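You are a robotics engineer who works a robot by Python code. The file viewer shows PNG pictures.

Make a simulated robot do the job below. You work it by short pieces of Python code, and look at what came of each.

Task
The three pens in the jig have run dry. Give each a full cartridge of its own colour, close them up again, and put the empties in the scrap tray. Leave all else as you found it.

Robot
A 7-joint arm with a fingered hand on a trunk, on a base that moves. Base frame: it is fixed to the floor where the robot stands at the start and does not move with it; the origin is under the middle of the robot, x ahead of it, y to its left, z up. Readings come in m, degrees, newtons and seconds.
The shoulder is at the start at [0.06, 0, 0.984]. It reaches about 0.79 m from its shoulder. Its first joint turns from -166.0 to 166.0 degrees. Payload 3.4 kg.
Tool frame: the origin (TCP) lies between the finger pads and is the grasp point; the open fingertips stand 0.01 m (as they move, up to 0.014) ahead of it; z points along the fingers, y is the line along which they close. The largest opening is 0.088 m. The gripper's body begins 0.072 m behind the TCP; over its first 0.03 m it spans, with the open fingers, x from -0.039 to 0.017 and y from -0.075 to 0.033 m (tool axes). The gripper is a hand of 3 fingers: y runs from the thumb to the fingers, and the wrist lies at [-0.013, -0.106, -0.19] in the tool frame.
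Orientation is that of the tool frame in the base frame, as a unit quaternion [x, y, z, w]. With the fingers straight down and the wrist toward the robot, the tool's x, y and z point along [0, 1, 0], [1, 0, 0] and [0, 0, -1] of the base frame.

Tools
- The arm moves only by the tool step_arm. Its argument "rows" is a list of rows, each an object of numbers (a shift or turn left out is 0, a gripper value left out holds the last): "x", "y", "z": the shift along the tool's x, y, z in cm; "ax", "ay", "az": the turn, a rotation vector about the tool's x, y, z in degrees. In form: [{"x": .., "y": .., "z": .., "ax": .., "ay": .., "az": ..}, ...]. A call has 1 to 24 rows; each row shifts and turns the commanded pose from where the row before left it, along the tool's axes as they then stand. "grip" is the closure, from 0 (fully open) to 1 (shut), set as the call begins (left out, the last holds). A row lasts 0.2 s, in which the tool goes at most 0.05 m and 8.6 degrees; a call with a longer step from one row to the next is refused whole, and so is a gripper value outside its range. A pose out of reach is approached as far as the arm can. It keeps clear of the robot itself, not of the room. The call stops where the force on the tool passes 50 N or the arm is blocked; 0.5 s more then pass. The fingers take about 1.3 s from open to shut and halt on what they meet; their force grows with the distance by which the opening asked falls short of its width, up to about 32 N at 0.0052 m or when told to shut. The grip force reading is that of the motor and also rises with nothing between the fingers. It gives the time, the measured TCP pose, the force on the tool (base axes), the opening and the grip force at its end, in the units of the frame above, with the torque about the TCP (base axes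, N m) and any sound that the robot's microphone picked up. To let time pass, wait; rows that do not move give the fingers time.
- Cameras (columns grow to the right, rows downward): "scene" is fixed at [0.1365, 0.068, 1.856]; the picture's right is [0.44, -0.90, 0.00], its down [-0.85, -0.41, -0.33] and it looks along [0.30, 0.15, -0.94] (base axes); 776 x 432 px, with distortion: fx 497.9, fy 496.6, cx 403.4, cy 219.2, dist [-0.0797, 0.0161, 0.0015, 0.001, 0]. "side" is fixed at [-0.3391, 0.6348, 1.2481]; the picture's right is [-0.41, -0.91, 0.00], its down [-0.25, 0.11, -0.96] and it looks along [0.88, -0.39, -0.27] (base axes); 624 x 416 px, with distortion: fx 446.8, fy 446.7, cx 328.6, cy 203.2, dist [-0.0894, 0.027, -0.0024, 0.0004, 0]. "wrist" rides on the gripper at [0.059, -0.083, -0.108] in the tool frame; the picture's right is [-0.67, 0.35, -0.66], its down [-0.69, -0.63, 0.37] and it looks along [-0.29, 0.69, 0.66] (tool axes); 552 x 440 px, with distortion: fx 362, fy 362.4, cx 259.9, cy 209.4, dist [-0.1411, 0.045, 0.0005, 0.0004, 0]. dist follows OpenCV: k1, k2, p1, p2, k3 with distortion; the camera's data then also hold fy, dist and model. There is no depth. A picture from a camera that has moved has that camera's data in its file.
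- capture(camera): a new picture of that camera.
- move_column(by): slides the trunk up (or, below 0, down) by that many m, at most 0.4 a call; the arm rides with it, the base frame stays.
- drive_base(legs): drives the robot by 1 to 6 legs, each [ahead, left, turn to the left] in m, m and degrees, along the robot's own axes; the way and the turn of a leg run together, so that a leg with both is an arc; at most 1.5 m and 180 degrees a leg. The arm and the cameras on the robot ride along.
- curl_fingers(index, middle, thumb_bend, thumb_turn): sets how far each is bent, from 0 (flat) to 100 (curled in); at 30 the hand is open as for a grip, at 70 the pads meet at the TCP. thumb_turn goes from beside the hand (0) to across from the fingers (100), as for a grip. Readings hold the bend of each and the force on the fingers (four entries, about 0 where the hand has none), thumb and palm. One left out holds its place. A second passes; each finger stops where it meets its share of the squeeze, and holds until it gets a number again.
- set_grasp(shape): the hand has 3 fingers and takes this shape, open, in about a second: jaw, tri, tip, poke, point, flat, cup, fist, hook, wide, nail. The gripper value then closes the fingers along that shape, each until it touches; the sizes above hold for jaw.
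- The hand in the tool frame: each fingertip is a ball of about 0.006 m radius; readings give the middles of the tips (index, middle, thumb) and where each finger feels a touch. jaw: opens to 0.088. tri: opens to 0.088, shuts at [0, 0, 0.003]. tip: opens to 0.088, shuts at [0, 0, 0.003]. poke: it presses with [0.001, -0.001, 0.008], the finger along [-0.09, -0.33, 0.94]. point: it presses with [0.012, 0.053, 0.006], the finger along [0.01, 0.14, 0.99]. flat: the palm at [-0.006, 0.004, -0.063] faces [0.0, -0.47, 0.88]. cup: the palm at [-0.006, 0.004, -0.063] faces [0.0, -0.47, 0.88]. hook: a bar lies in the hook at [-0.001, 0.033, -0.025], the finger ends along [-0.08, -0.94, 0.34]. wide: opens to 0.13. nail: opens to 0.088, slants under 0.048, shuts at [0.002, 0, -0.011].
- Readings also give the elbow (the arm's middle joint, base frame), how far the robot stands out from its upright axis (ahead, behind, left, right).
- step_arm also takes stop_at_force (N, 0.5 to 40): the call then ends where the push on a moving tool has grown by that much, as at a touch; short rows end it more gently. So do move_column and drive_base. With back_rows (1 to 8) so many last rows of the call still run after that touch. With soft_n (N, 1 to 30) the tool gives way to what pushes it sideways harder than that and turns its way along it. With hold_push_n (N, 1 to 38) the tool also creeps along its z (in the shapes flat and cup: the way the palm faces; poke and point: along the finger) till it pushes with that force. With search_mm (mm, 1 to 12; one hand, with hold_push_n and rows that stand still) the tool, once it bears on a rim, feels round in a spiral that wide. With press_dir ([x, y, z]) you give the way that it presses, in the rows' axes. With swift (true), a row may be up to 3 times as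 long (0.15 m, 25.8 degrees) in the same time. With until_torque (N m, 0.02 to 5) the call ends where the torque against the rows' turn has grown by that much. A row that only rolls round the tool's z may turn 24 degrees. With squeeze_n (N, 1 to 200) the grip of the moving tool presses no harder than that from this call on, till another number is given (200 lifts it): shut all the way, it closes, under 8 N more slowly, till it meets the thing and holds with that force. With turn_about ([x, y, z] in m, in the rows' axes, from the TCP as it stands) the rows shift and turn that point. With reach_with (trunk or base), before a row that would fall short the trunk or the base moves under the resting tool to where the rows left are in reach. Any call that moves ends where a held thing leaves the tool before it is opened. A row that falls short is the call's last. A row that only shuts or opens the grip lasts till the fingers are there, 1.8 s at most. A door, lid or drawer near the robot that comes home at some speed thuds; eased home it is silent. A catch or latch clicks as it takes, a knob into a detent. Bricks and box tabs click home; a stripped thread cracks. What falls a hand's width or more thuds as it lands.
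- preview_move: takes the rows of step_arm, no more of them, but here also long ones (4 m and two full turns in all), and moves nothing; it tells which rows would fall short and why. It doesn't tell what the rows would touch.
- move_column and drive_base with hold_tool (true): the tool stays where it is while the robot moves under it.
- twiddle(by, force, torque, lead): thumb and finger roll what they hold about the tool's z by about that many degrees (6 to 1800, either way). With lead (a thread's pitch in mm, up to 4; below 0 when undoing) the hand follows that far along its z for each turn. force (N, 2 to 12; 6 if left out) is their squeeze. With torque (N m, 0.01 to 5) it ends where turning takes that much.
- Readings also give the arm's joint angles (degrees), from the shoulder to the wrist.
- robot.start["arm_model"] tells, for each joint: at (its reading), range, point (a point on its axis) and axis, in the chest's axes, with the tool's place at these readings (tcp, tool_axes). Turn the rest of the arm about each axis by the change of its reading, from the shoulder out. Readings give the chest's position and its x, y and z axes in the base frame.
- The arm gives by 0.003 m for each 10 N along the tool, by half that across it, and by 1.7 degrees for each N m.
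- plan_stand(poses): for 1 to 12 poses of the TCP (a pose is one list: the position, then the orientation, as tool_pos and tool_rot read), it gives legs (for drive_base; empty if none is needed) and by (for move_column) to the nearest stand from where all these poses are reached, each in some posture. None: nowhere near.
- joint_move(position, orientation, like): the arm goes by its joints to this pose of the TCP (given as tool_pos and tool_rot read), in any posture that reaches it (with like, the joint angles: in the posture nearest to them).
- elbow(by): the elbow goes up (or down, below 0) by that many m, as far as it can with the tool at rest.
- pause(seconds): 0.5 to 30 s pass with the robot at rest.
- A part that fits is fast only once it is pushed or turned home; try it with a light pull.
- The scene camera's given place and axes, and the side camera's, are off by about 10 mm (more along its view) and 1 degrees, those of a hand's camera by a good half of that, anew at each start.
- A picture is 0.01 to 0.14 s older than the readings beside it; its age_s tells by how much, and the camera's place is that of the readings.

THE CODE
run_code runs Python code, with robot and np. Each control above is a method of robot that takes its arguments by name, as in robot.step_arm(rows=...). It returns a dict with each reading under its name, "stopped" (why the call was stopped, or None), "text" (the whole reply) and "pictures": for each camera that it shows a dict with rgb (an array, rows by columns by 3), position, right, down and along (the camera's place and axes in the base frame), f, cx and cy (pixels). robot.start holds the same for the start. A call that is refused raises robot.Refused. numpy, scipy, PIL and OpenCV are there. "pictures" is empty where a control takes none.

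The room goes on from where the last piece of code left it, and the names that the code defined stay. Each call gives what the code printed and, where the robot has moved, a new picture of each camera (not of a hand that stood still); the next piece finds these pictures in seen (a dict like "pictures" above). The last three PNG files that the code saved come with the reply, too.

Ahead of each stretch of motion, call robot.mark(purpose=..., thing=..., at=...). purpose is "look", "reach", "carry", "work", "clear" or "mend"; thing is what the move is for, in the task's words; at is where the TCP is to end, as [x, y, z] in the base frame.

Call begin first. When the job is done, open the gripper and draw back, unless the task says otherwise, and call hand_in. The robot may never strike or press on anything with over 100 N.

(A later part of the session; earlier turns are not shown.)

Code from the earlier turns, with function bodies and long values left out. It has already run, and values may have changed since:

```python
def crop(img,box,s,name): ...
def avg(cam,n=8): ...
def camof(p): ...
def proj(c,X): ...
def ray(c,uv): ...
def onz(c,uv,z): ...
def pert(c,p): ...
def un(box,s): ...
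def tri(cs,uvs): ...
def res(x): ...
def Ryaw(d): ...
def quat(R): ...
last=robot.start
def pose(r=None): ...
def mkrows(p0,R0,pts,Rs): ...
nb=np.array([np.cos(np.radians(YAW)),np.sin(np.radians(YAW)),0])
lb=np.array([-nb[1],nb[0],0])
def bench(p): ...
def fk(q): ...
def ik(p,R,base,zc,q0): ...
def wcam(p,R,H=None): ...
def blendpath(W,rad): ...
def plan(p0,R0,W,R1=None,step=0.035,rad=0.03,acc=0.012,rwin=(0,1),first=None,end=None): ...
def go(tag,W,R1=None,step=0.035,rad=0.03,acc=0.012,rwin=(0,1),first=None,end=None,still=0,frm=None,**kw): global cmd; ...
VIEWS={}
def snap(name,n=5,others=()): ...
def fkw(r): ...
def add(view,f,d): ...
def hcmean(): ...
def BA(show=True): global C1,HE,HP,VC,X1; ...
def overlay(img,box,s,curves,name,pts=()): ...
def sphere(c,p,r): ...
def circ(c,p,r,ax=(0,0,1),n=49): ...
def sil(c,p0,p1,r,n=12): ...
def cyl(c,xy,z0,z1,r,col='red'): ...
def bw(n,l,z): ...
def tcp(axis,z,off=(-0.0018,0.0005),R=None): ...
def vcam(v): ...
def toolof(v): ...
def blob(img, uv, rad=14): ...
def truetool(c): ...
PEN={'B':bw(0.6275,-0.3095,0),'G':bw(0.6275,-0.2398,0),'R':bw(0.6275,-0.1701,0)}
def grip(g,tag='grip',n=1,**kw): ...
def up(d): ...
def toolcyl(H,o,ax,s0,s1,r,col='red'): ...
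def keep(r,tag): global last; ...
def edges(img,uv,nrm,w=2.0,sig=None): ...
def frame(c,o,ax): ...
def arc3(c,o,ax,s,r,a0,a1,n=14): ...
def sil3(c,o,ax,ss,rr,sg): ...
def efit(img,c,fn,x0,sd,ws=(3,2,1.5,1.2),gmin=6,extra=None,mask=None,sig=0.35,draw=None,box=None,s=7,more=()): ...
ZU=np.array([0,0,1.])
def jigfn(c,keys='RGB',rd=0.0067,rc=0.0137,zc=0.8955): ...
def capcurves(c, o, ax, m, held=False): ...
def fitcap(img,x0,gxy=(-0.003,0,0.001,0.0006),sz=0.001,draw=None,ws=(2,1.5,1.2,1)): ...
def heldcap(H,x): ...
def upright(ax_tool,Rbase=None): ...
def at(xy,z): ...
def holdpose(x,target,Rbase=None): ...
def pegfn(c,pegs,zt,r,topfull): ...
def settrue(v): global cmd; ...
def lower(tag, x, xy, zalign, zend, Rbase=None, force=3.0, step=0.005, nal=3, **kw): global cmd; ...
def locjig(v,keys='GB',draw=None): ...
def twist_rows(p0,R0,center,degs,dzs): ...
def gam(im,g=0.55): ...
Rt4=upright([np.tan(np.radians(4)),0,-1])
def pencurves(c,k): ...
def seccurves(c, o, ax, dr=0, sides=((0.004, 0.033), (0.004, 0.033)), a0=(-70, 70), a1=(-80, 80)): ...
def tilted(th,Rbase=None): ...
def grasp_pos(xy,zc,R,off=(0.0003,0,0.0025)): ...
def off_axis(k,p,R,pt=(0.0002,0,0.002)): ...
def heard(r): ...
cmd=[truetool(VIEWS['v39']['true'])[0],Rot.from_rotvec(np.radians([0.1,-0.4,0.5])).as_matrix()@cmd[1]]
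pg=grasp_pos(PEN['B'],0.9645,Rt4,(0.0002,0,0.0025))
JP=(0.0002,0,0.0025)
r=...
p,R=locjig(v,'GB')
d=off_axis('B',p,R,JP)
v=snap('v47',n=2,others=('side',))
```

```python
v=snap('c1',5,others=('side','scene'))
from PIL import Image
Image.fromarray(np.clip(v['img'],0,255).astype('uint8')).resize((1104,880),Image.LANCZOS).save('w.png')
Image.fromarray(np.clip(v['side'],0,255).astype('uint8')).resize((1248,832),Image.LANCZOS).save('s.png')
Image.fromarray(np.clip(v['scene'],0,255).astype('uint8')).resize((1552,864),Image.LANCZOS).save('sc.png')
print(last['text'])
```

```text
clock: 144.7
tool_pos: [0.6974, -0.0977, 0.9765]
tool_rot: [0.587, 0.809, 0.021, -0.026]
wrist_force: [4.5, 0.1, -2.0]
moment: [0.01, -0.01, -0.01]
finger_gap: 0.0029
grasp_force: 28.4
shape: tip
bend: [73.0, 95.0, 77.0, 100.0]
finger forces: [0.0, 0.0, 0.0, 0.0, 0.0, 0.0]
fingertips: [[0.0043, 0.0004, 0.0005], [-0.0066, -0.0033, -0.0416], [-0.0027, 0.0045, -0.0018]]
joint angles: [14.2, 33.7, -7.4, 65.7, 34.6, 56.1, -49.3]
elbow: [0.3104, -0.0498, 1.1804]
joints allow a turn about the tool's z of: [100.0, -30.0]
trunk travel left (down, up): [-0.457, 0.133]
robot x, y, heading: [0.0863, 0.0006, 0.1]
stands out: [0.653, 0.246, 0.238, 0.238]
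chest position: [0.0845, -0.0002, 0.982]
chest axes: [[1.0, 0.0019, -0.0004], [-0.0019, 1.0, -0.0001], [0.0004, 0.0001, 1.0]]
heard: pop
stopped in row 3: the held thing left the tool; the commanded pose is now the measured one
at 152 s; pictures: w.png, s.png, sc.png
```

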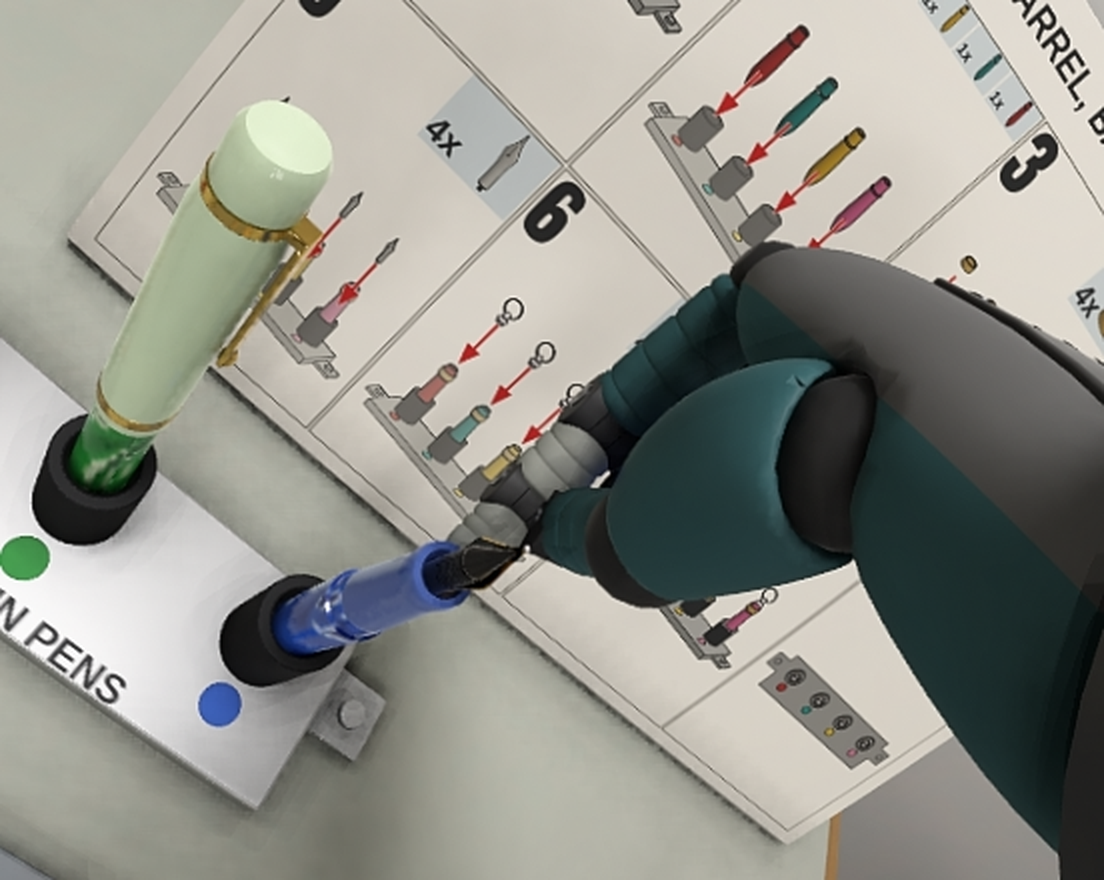

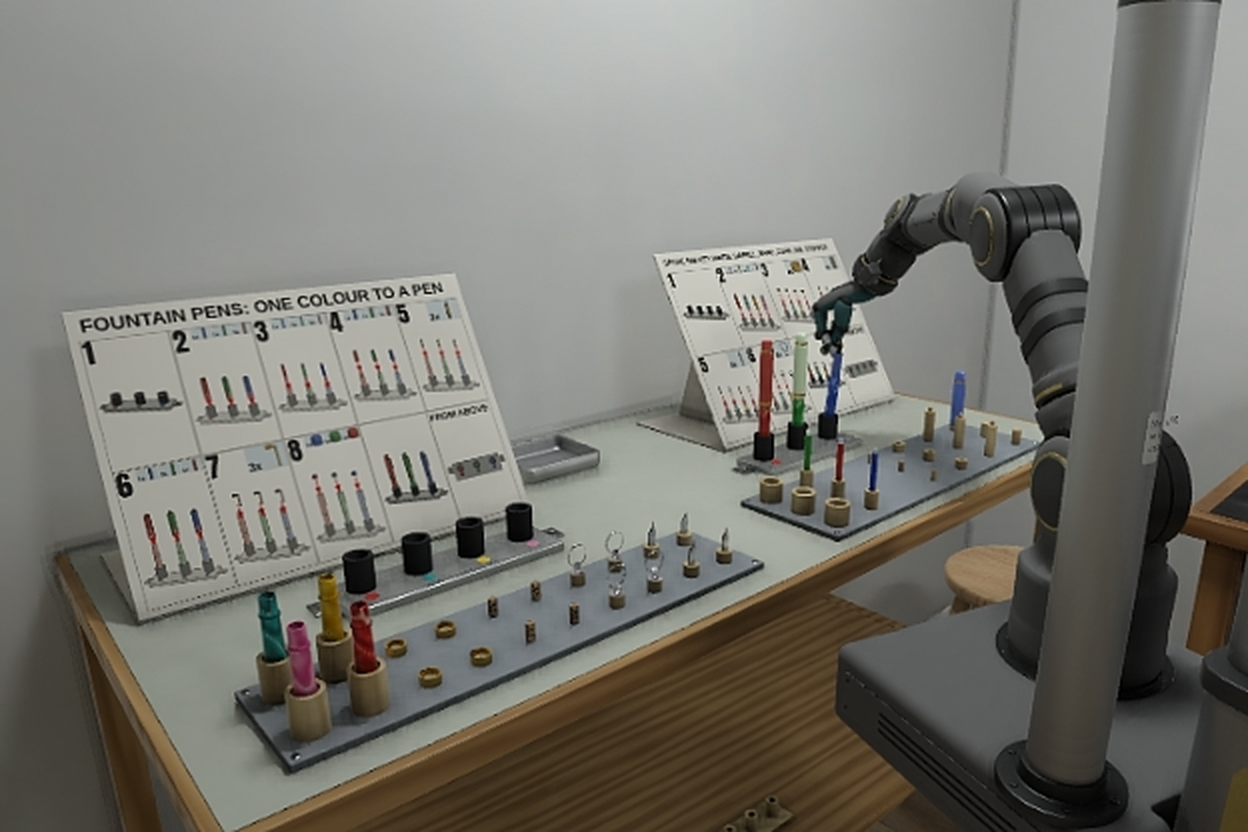

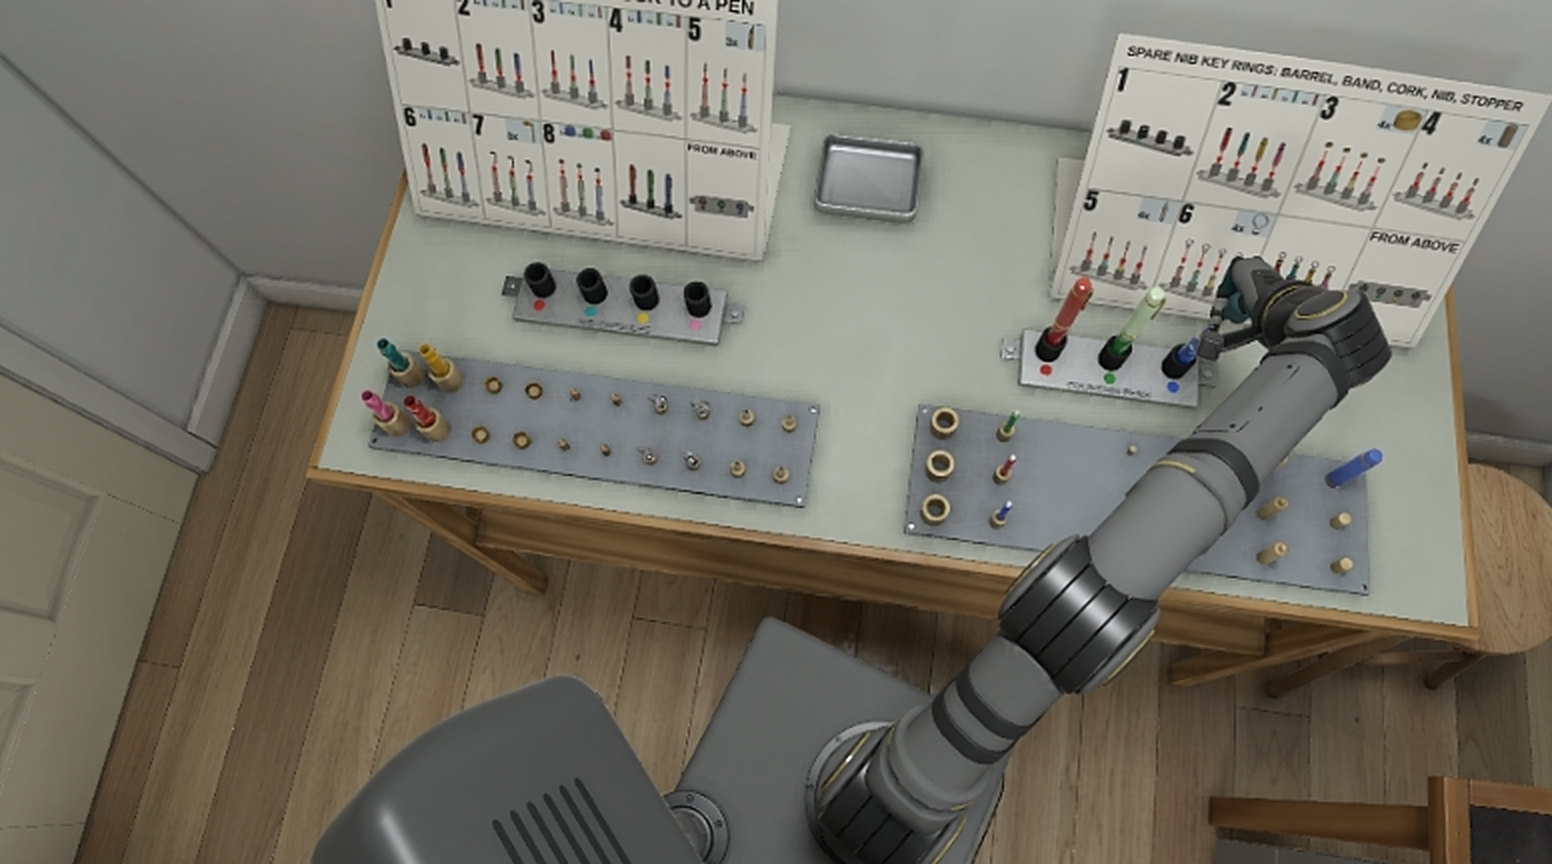

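```python
sd,_=avg('side',24); sc,_=avg('scene',24)
a=Image.fromarray(sd).crop((80,135,250,290)).resize((170*7,155*7),Image.BICUBIC); a.save('a.png')
b=Image.fromarray(sc).crop((185,0,400,135)).resize((215*6,135*6),Image.BICUBIC); b.save('b.png')
ks=['v0','v1','v2','v3','v4','v5','v6','v7','v8','v9','v10','v11']
W=Image.new('RGB',(552*3,440*4))
for i,k in enumerate(ks):
    if 'img' in VIEWS[k]: W.paste(Image.fromarray(VIEWS[k]['img']),((i%3)*552,(i//3)*440))
W.save('c.png')
```

```text
at 152 s; pictures: a.png, b.png, c.png
```

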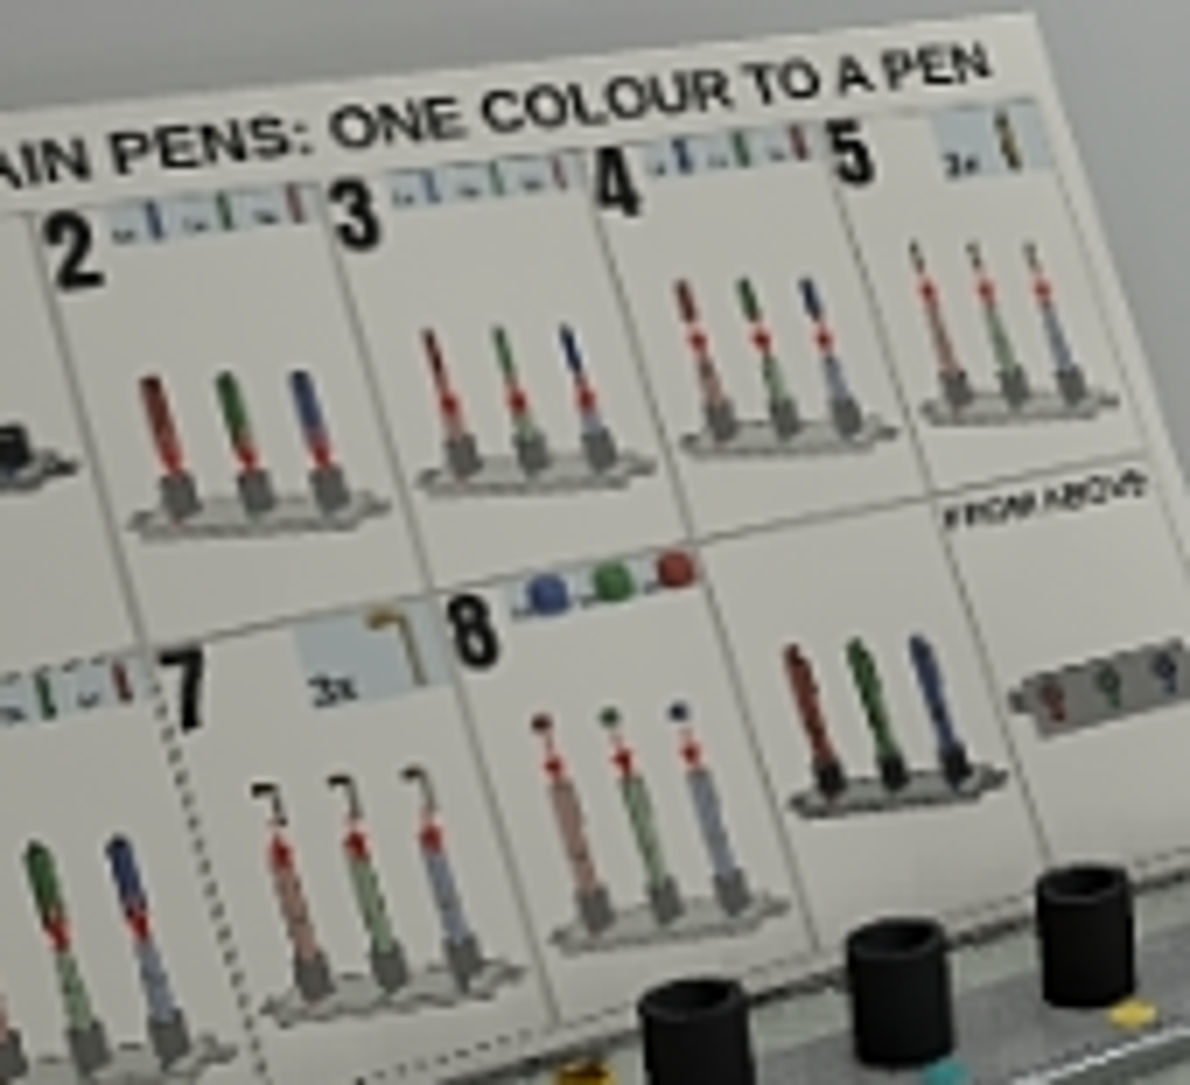

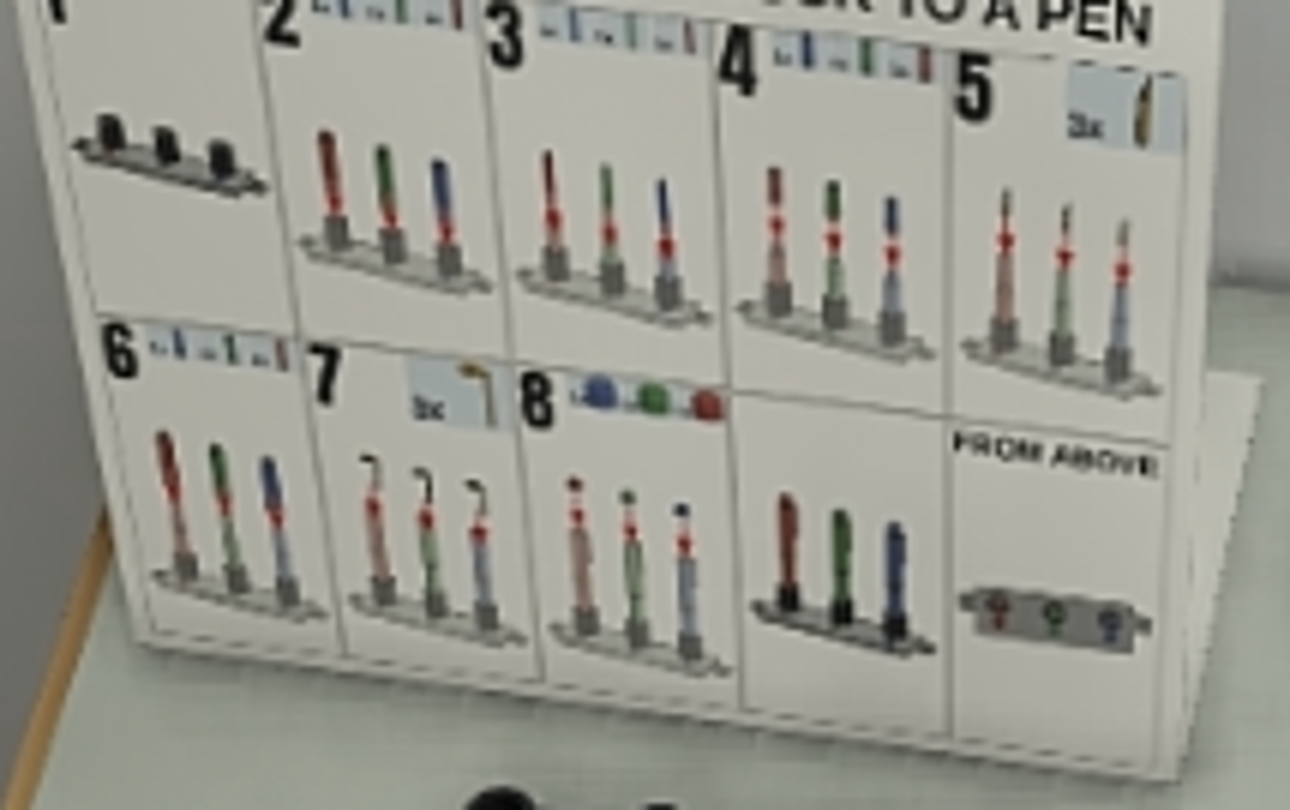

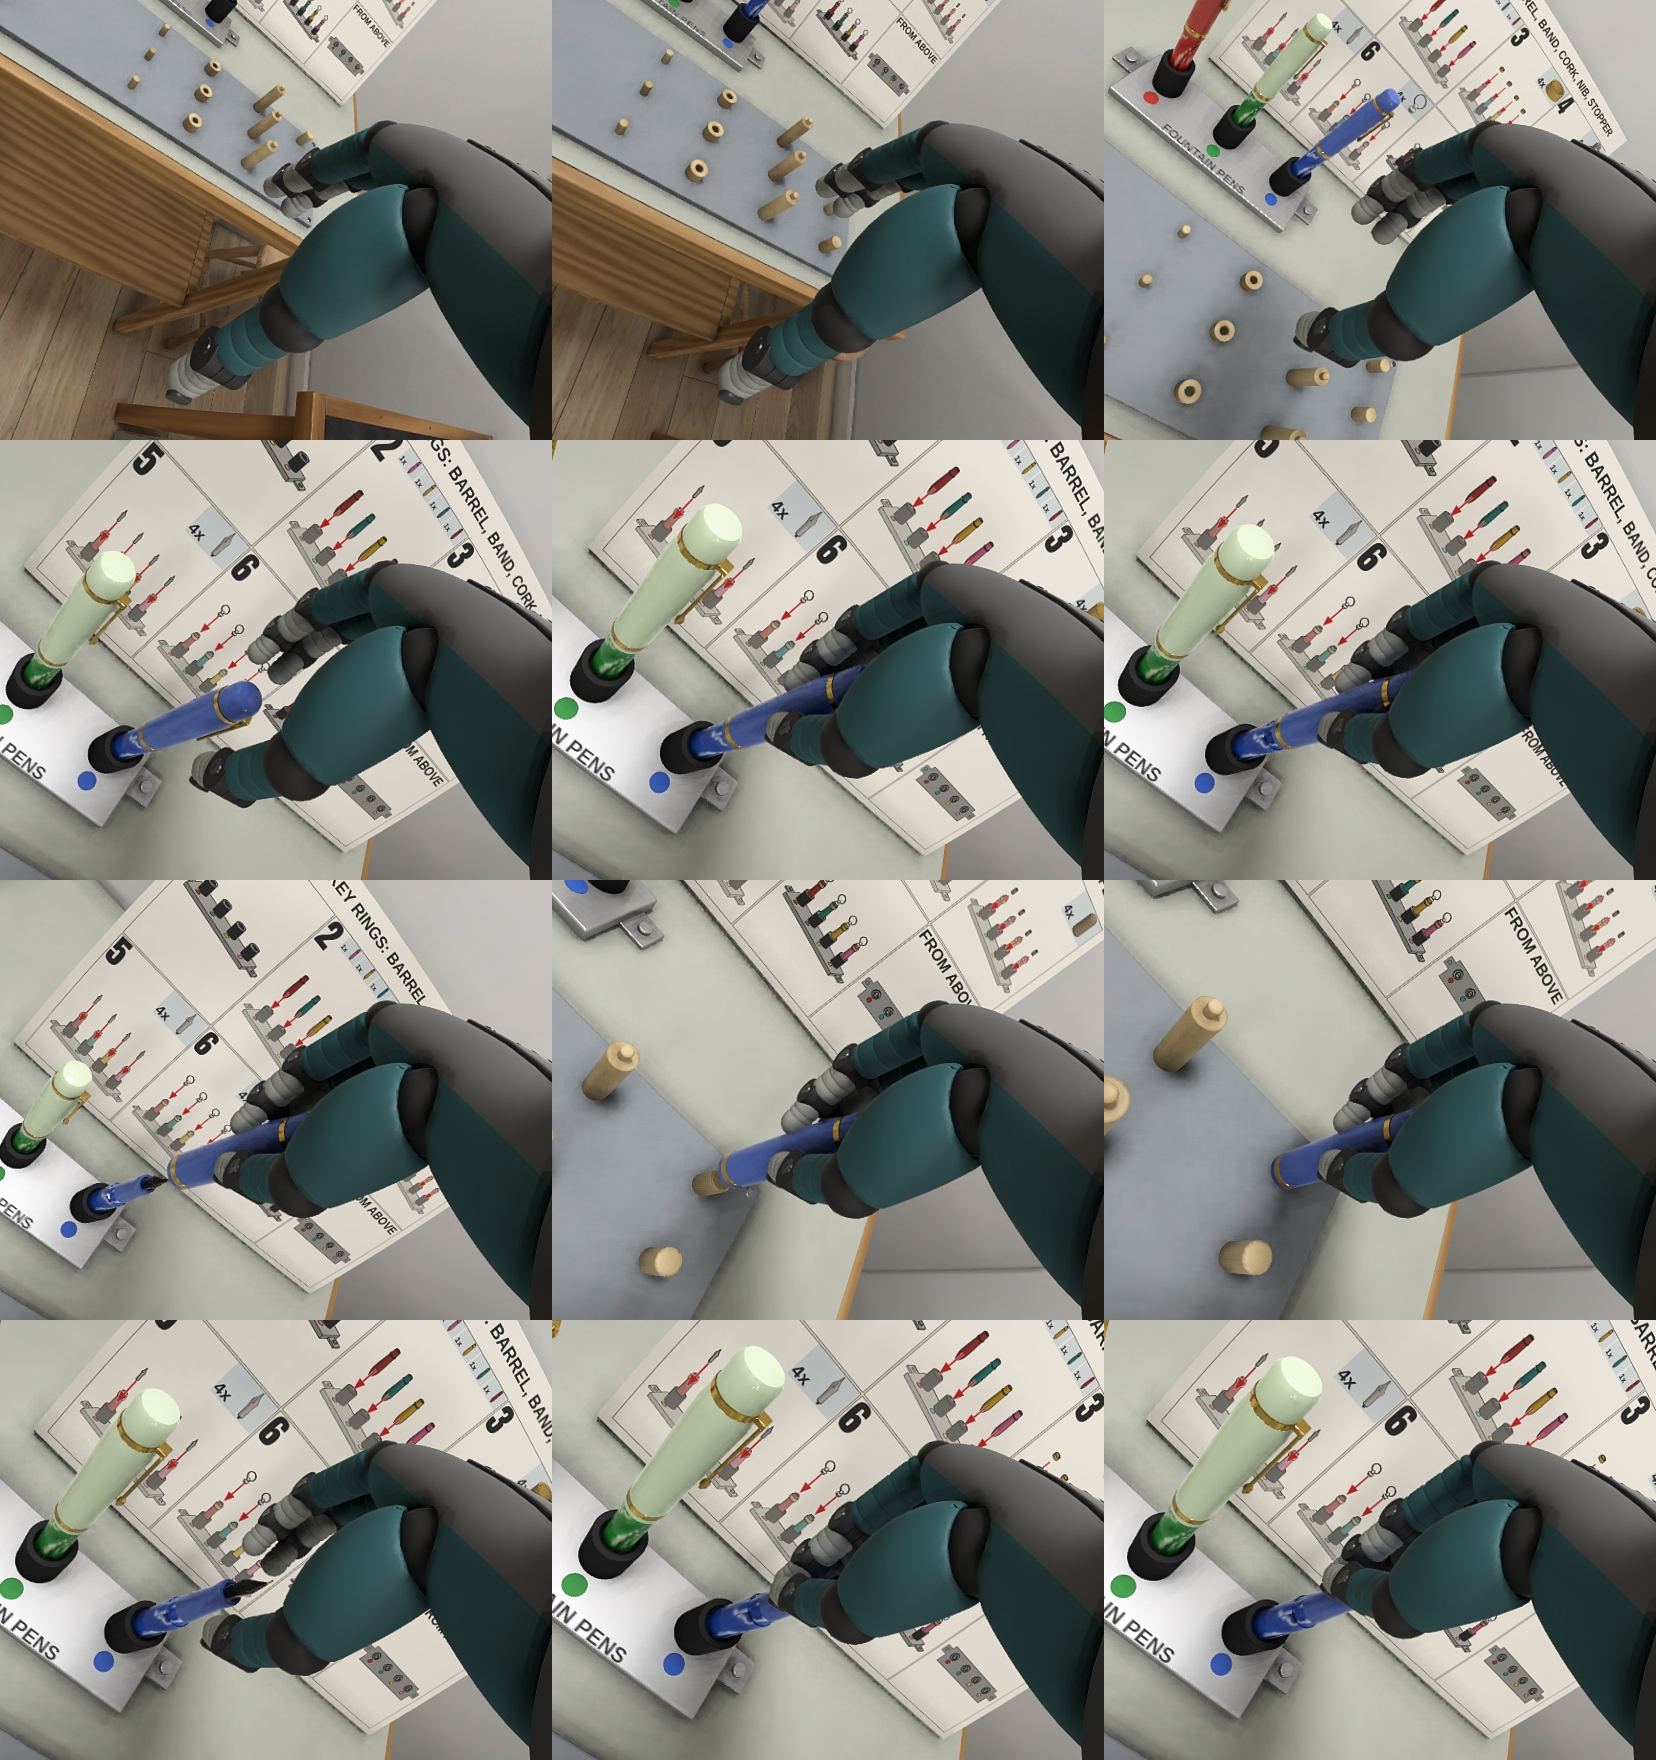

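```python
R30=tilted(30)
p1=cmd[0]-0.017*lb-0.003*nb+np.array([0,0,-0.012])
robot.mark(purpose='mend',thing='blue pen',at=p1.round(4).tolist())
r=go('aside',[cmd[0]-0.012*lb,p1],R30,step=0.008,rad=0.004,acc=0.006,rwin=(0.15,1))
r=keep(robot.set_grasp(shape='jaw'),'jaw')
v=snap('c2',4,others=('side',))
p,R=locjig(v,'GB')
crop(v['img'],(0,0,552,440),2,'w.png');crop(v['side'],(350,120,500,260),6,'s.png')
```

```text
aside | t 153.4 pos [0.6974, -0.1165, 0.9649] F [-0.2, 0.4, 0.1] M [0.07, -0.01, -0.03] gap 0.0001 gf 27.7 stop None []
   rows 5 err mm [-2.5 -1.7  0.4] rot err [-0.14  0.03 -0.17] q [27.0, 55.3, -1.0, 37.3, 46.8, 80.3, -40.6]
jaw | t 154.6 pos [0.6976, -0.1163, 0.9649] F [0.0, 0.7, 0.2] M [-0.03, -0.01, 0.01] gap 0.0798 gf 0.1 stop None []
loc [ 0.73  0.83 -1.01  0.02 -0.02] (84, 96, 0.08) true [ 0.6968 -0.1169  0.9651] true-cmd [-3.07 -2.1   0.56] [-0.06 -0.05 -0.04]
at 155 s; pictures: scene, wrist, side, w.png, s.png
```

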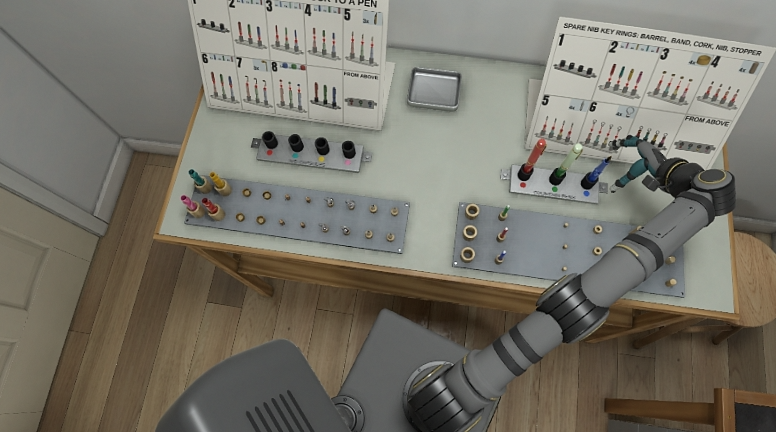

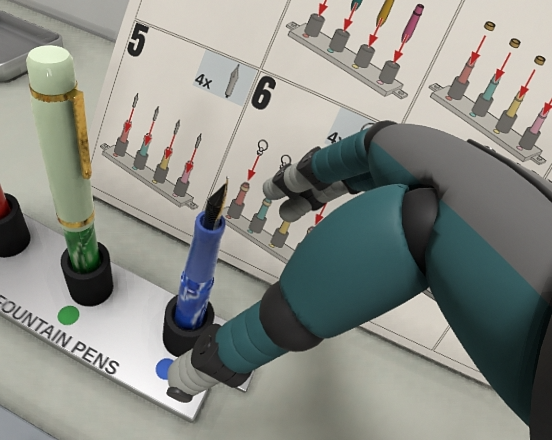

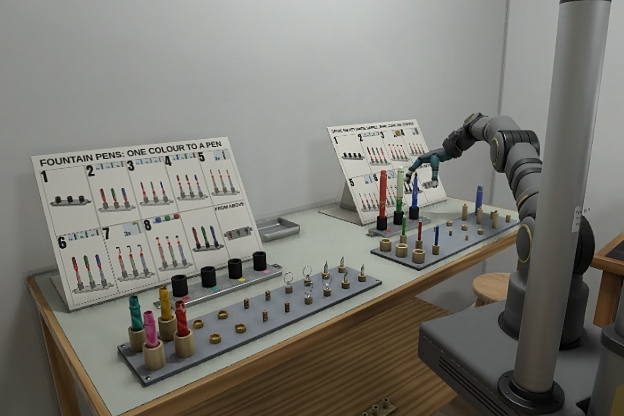

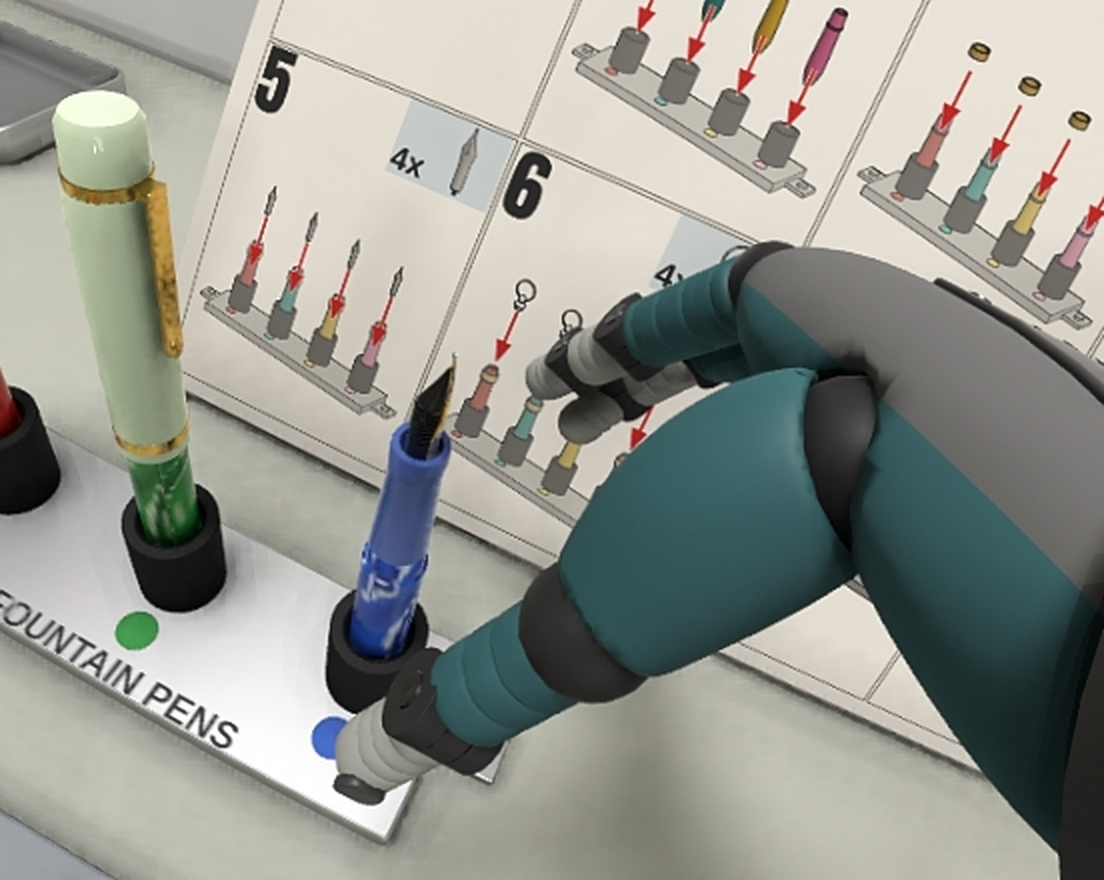

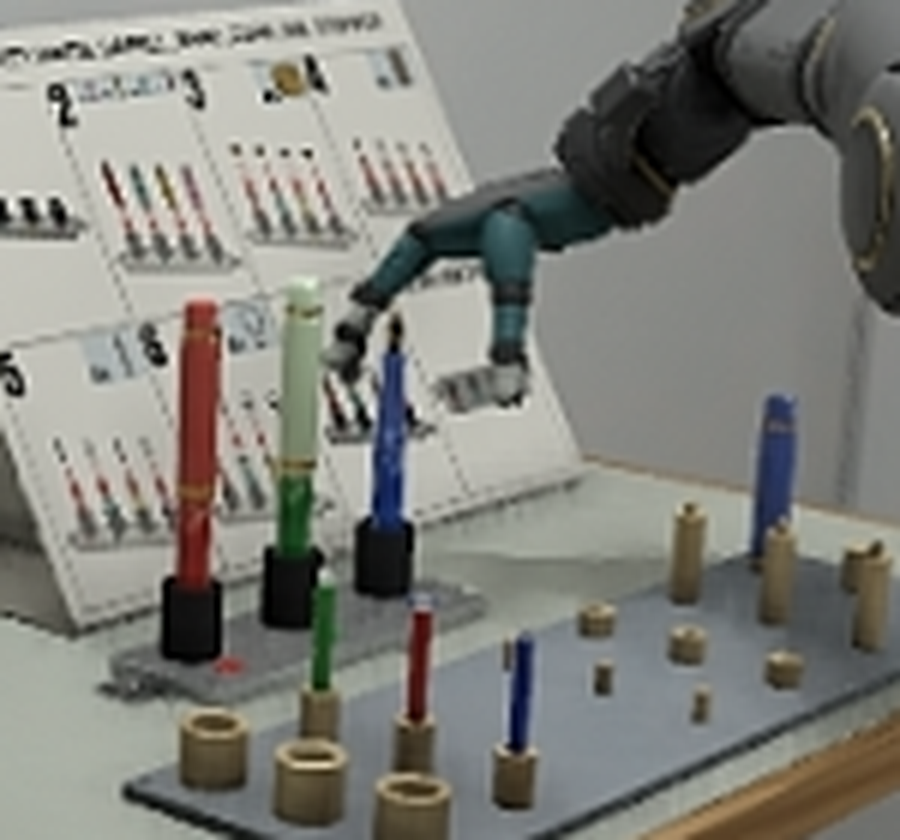

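```python
pg=grasp_pos(PEN['B'],0.922,R30,(-0.0008,0.0005,0.0025))
robot.mark(purpose='mend',thing='blue barrel',at=pg.round(4).tolist())
r=go('toBarrel',[pg+np.array([0,0,0.015])-0.004*lb,pg],R30,step=0.016,rad=0.015,acc=0.006,grip=0.62)
v=snap('c3',4)
p,R=locjig(v,'GB');print('off',((p-pg)@np.c_[nb,lb,ZU]*1000).round(1))
crop(v['img'],(0,0,552,440),2,'w.png')
```

```text
toBarrel | t 156.3 pos [0.6907, -0.0993, 0.9249] F [0.5, 0.4, -0.2] M [-0.02, 0.02, -0.02] gap 0.0318 gf 0.0 stop None []
   rows 5 err mm [-1.8 -0.6  0.3] rot err [-0.14  0.03 -0.17] q [26.2, 50.3, 0.2, 53.3, 47.8, 71.7, -47.7]
loc [ 0.32  1.18 -0.9   0.03  0.03] (91, 96, 0.09) true [ 0.6901 -0.1008  0.9259] true-cmd [-2.4 -2.1  1.3] [ 0.01 -0.11 -0.13]
off [-2.9 -1.2  1.3]
at 156 s; pictures: scene, wrist, side, w.png
```

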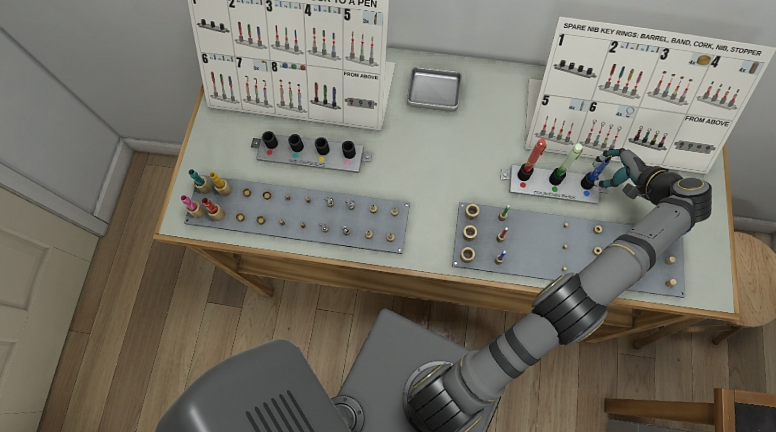

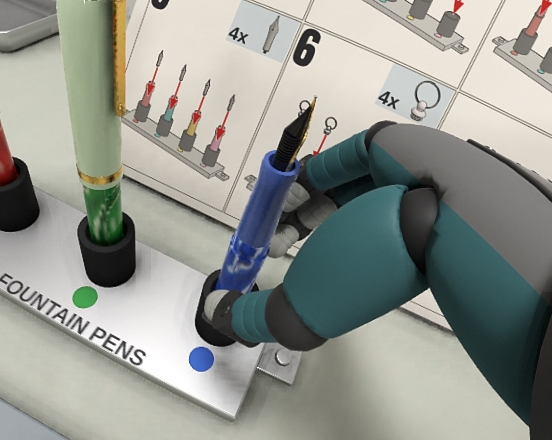

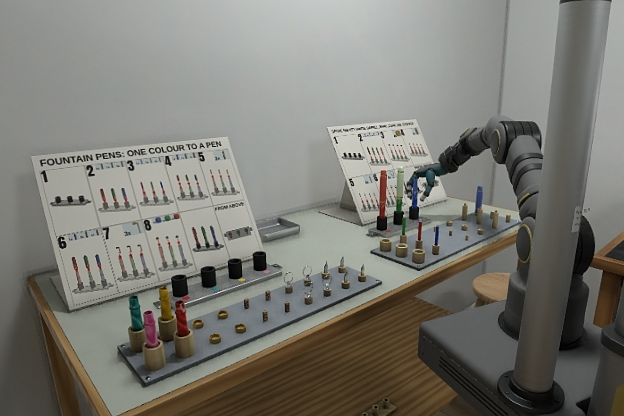

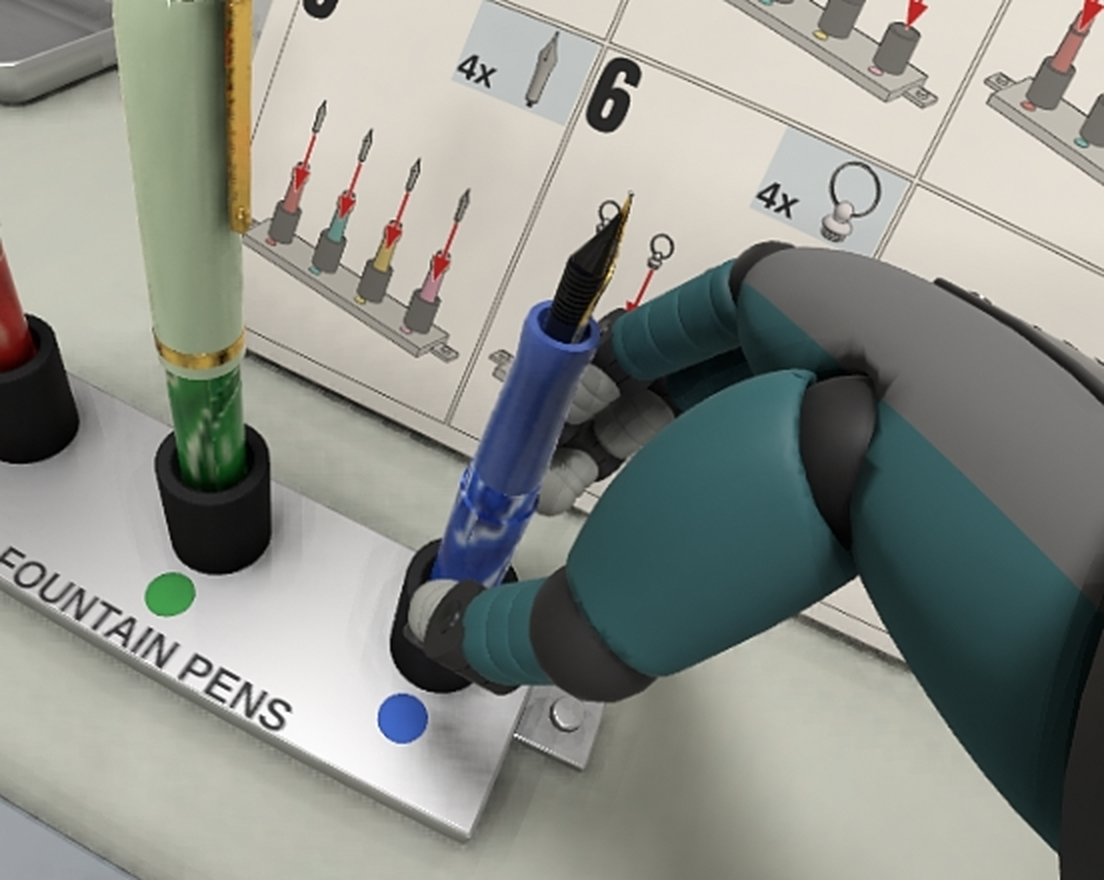

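```python
robot.mark(purpose='mend',thing='blue barrel',at=(pg+[0,0,-0.006]).round(4).tolist())
p0,R0=cmd
p1=p0+0.0038*nb+0.0018*lb
rows=mkrows(p0,R0,[p1],[R0])+[dict(x=0)]*6
r=keep(robot.step_arm(rows=rows,grip=1,squeeze_n=20),'grip');cmd=[p1,R0]
print(r['fingertips'],r['finger forces'])
v=snap('c4',4);p,R=locjig(v,'G');print('off',((p-pg)@np.c_[nb,lb,ZU]*1000).round(1))
crop(v['img'],(0,0,552,440),2,'w.png')
```

```text
grip | t 158.3 pos [0.6947, -0.0964, 0.924] F [0.4, -1.0, -0.3] M [-0.01, -0.02, -0.05] gap 0.0103 gf 15.2 stop None ['mean force: [0.18, -0.15, 0.06]']
[[0.0048, 0.0087, 0.0031], [-0.0088, 0.0105, 0.0025], [0.0, -0.0111, 0.0025]] [8.0, 4.9, 0.0, 0.0, 11.6, 0.0]
loc [-0.09  1.57  0.35  0.02 -0.01] (48, 48, 0.07) true [ 0.6936 -0.0974  0.9249] true-cmd [-1.89 -1.61  0.37] [-0.08 -0.09 -0.15]
off [1.5 0.9 0.4]
at 158 s; pictures: scene, wrist, side, w.png
```

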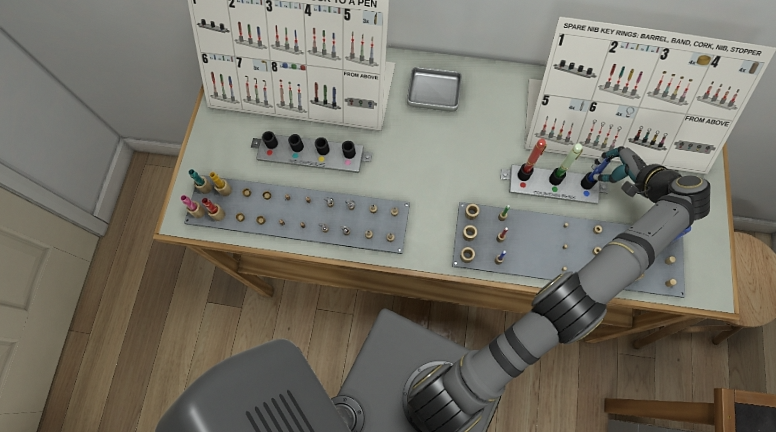

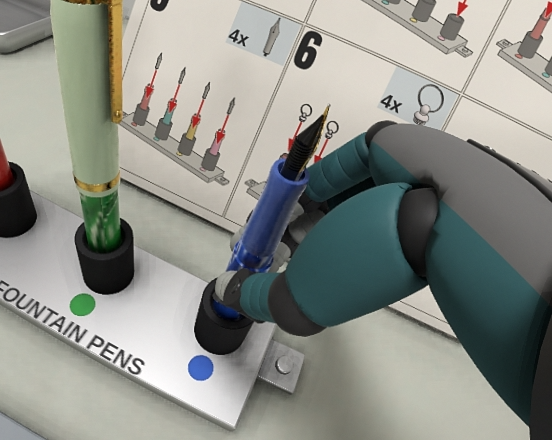

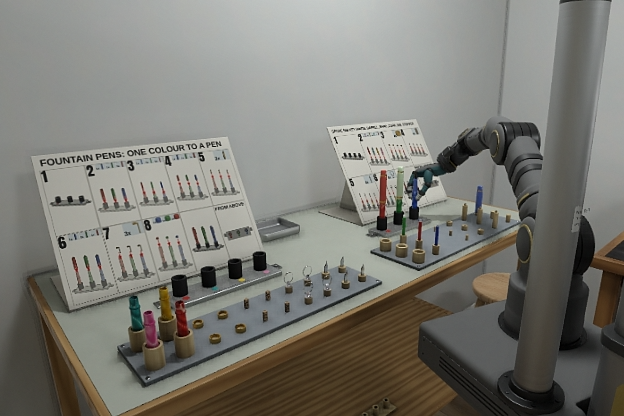

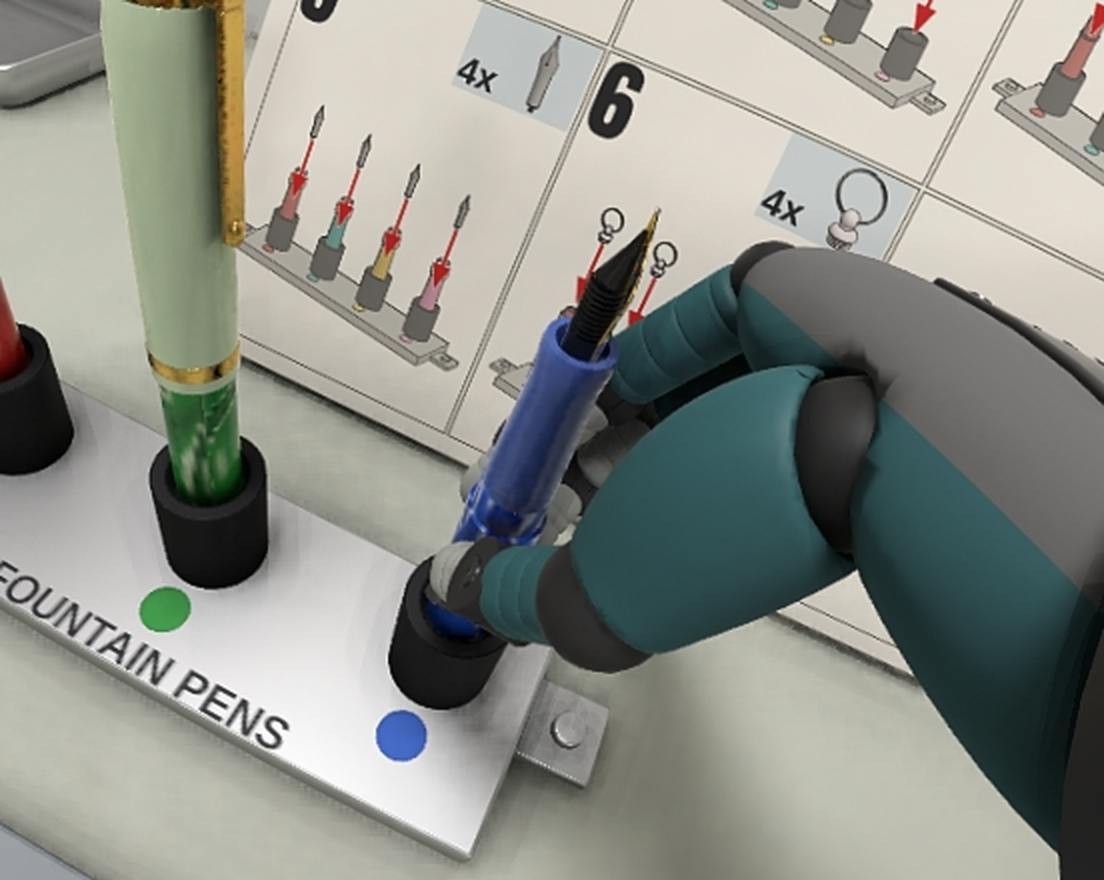

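```python
p0,R0=cmd
pts=[p0+[0,0,-d] for d in (0.003,0.006,0.008,0.0095)]
r=keep(robot.step_arm(rows=mkrows(p0,R0,pts,[R0]*4)+[dict(x=0)]*2,stop_at_force=18),'press');cmd=[pts[-1],R0]
if r['stopped']: cmd=list(pose(r))
print(r['fingertips'],r['finger forces'])
v=snap('c5',4);p,R=locjig(v,'G');print('off',((p-pg)@np.c_[nb,lb,ZU]*1000).round(1))
crop(v['img'],(0,0,552,440),2,'w.png')
```

```text
press | t 159.6 pos [0.6948, -0.0962, 0.9215] F [-0.3, 0.2, 11.6] M [-0.02, -0.05, 0.04] gap 0.0096 gf 19.7 stop None ['mean force: [-0.64, 1.18, 12.06]', 'heard: snap']
[[0.0041, 0.0095, 0.003], [-0.0089, 0.0084, 0.0025], [0.0009, -0.011, 0.0016]] [13.2, 8.1, 0.0, 0.0, 18.7, 0.0]
loc [ 0.25  0.25  0.4   0.02 -0.03] (48, 48, 0.08) true [ 0.6936 -0.0967  0.9214] true-cmd [-1.95 -0.88  6.36] [ 0.08 -0.35  0.04]
off [ 1.7  1.6 -3.1]
at 160 s; pictures: scene, wrist, side, w.png
```

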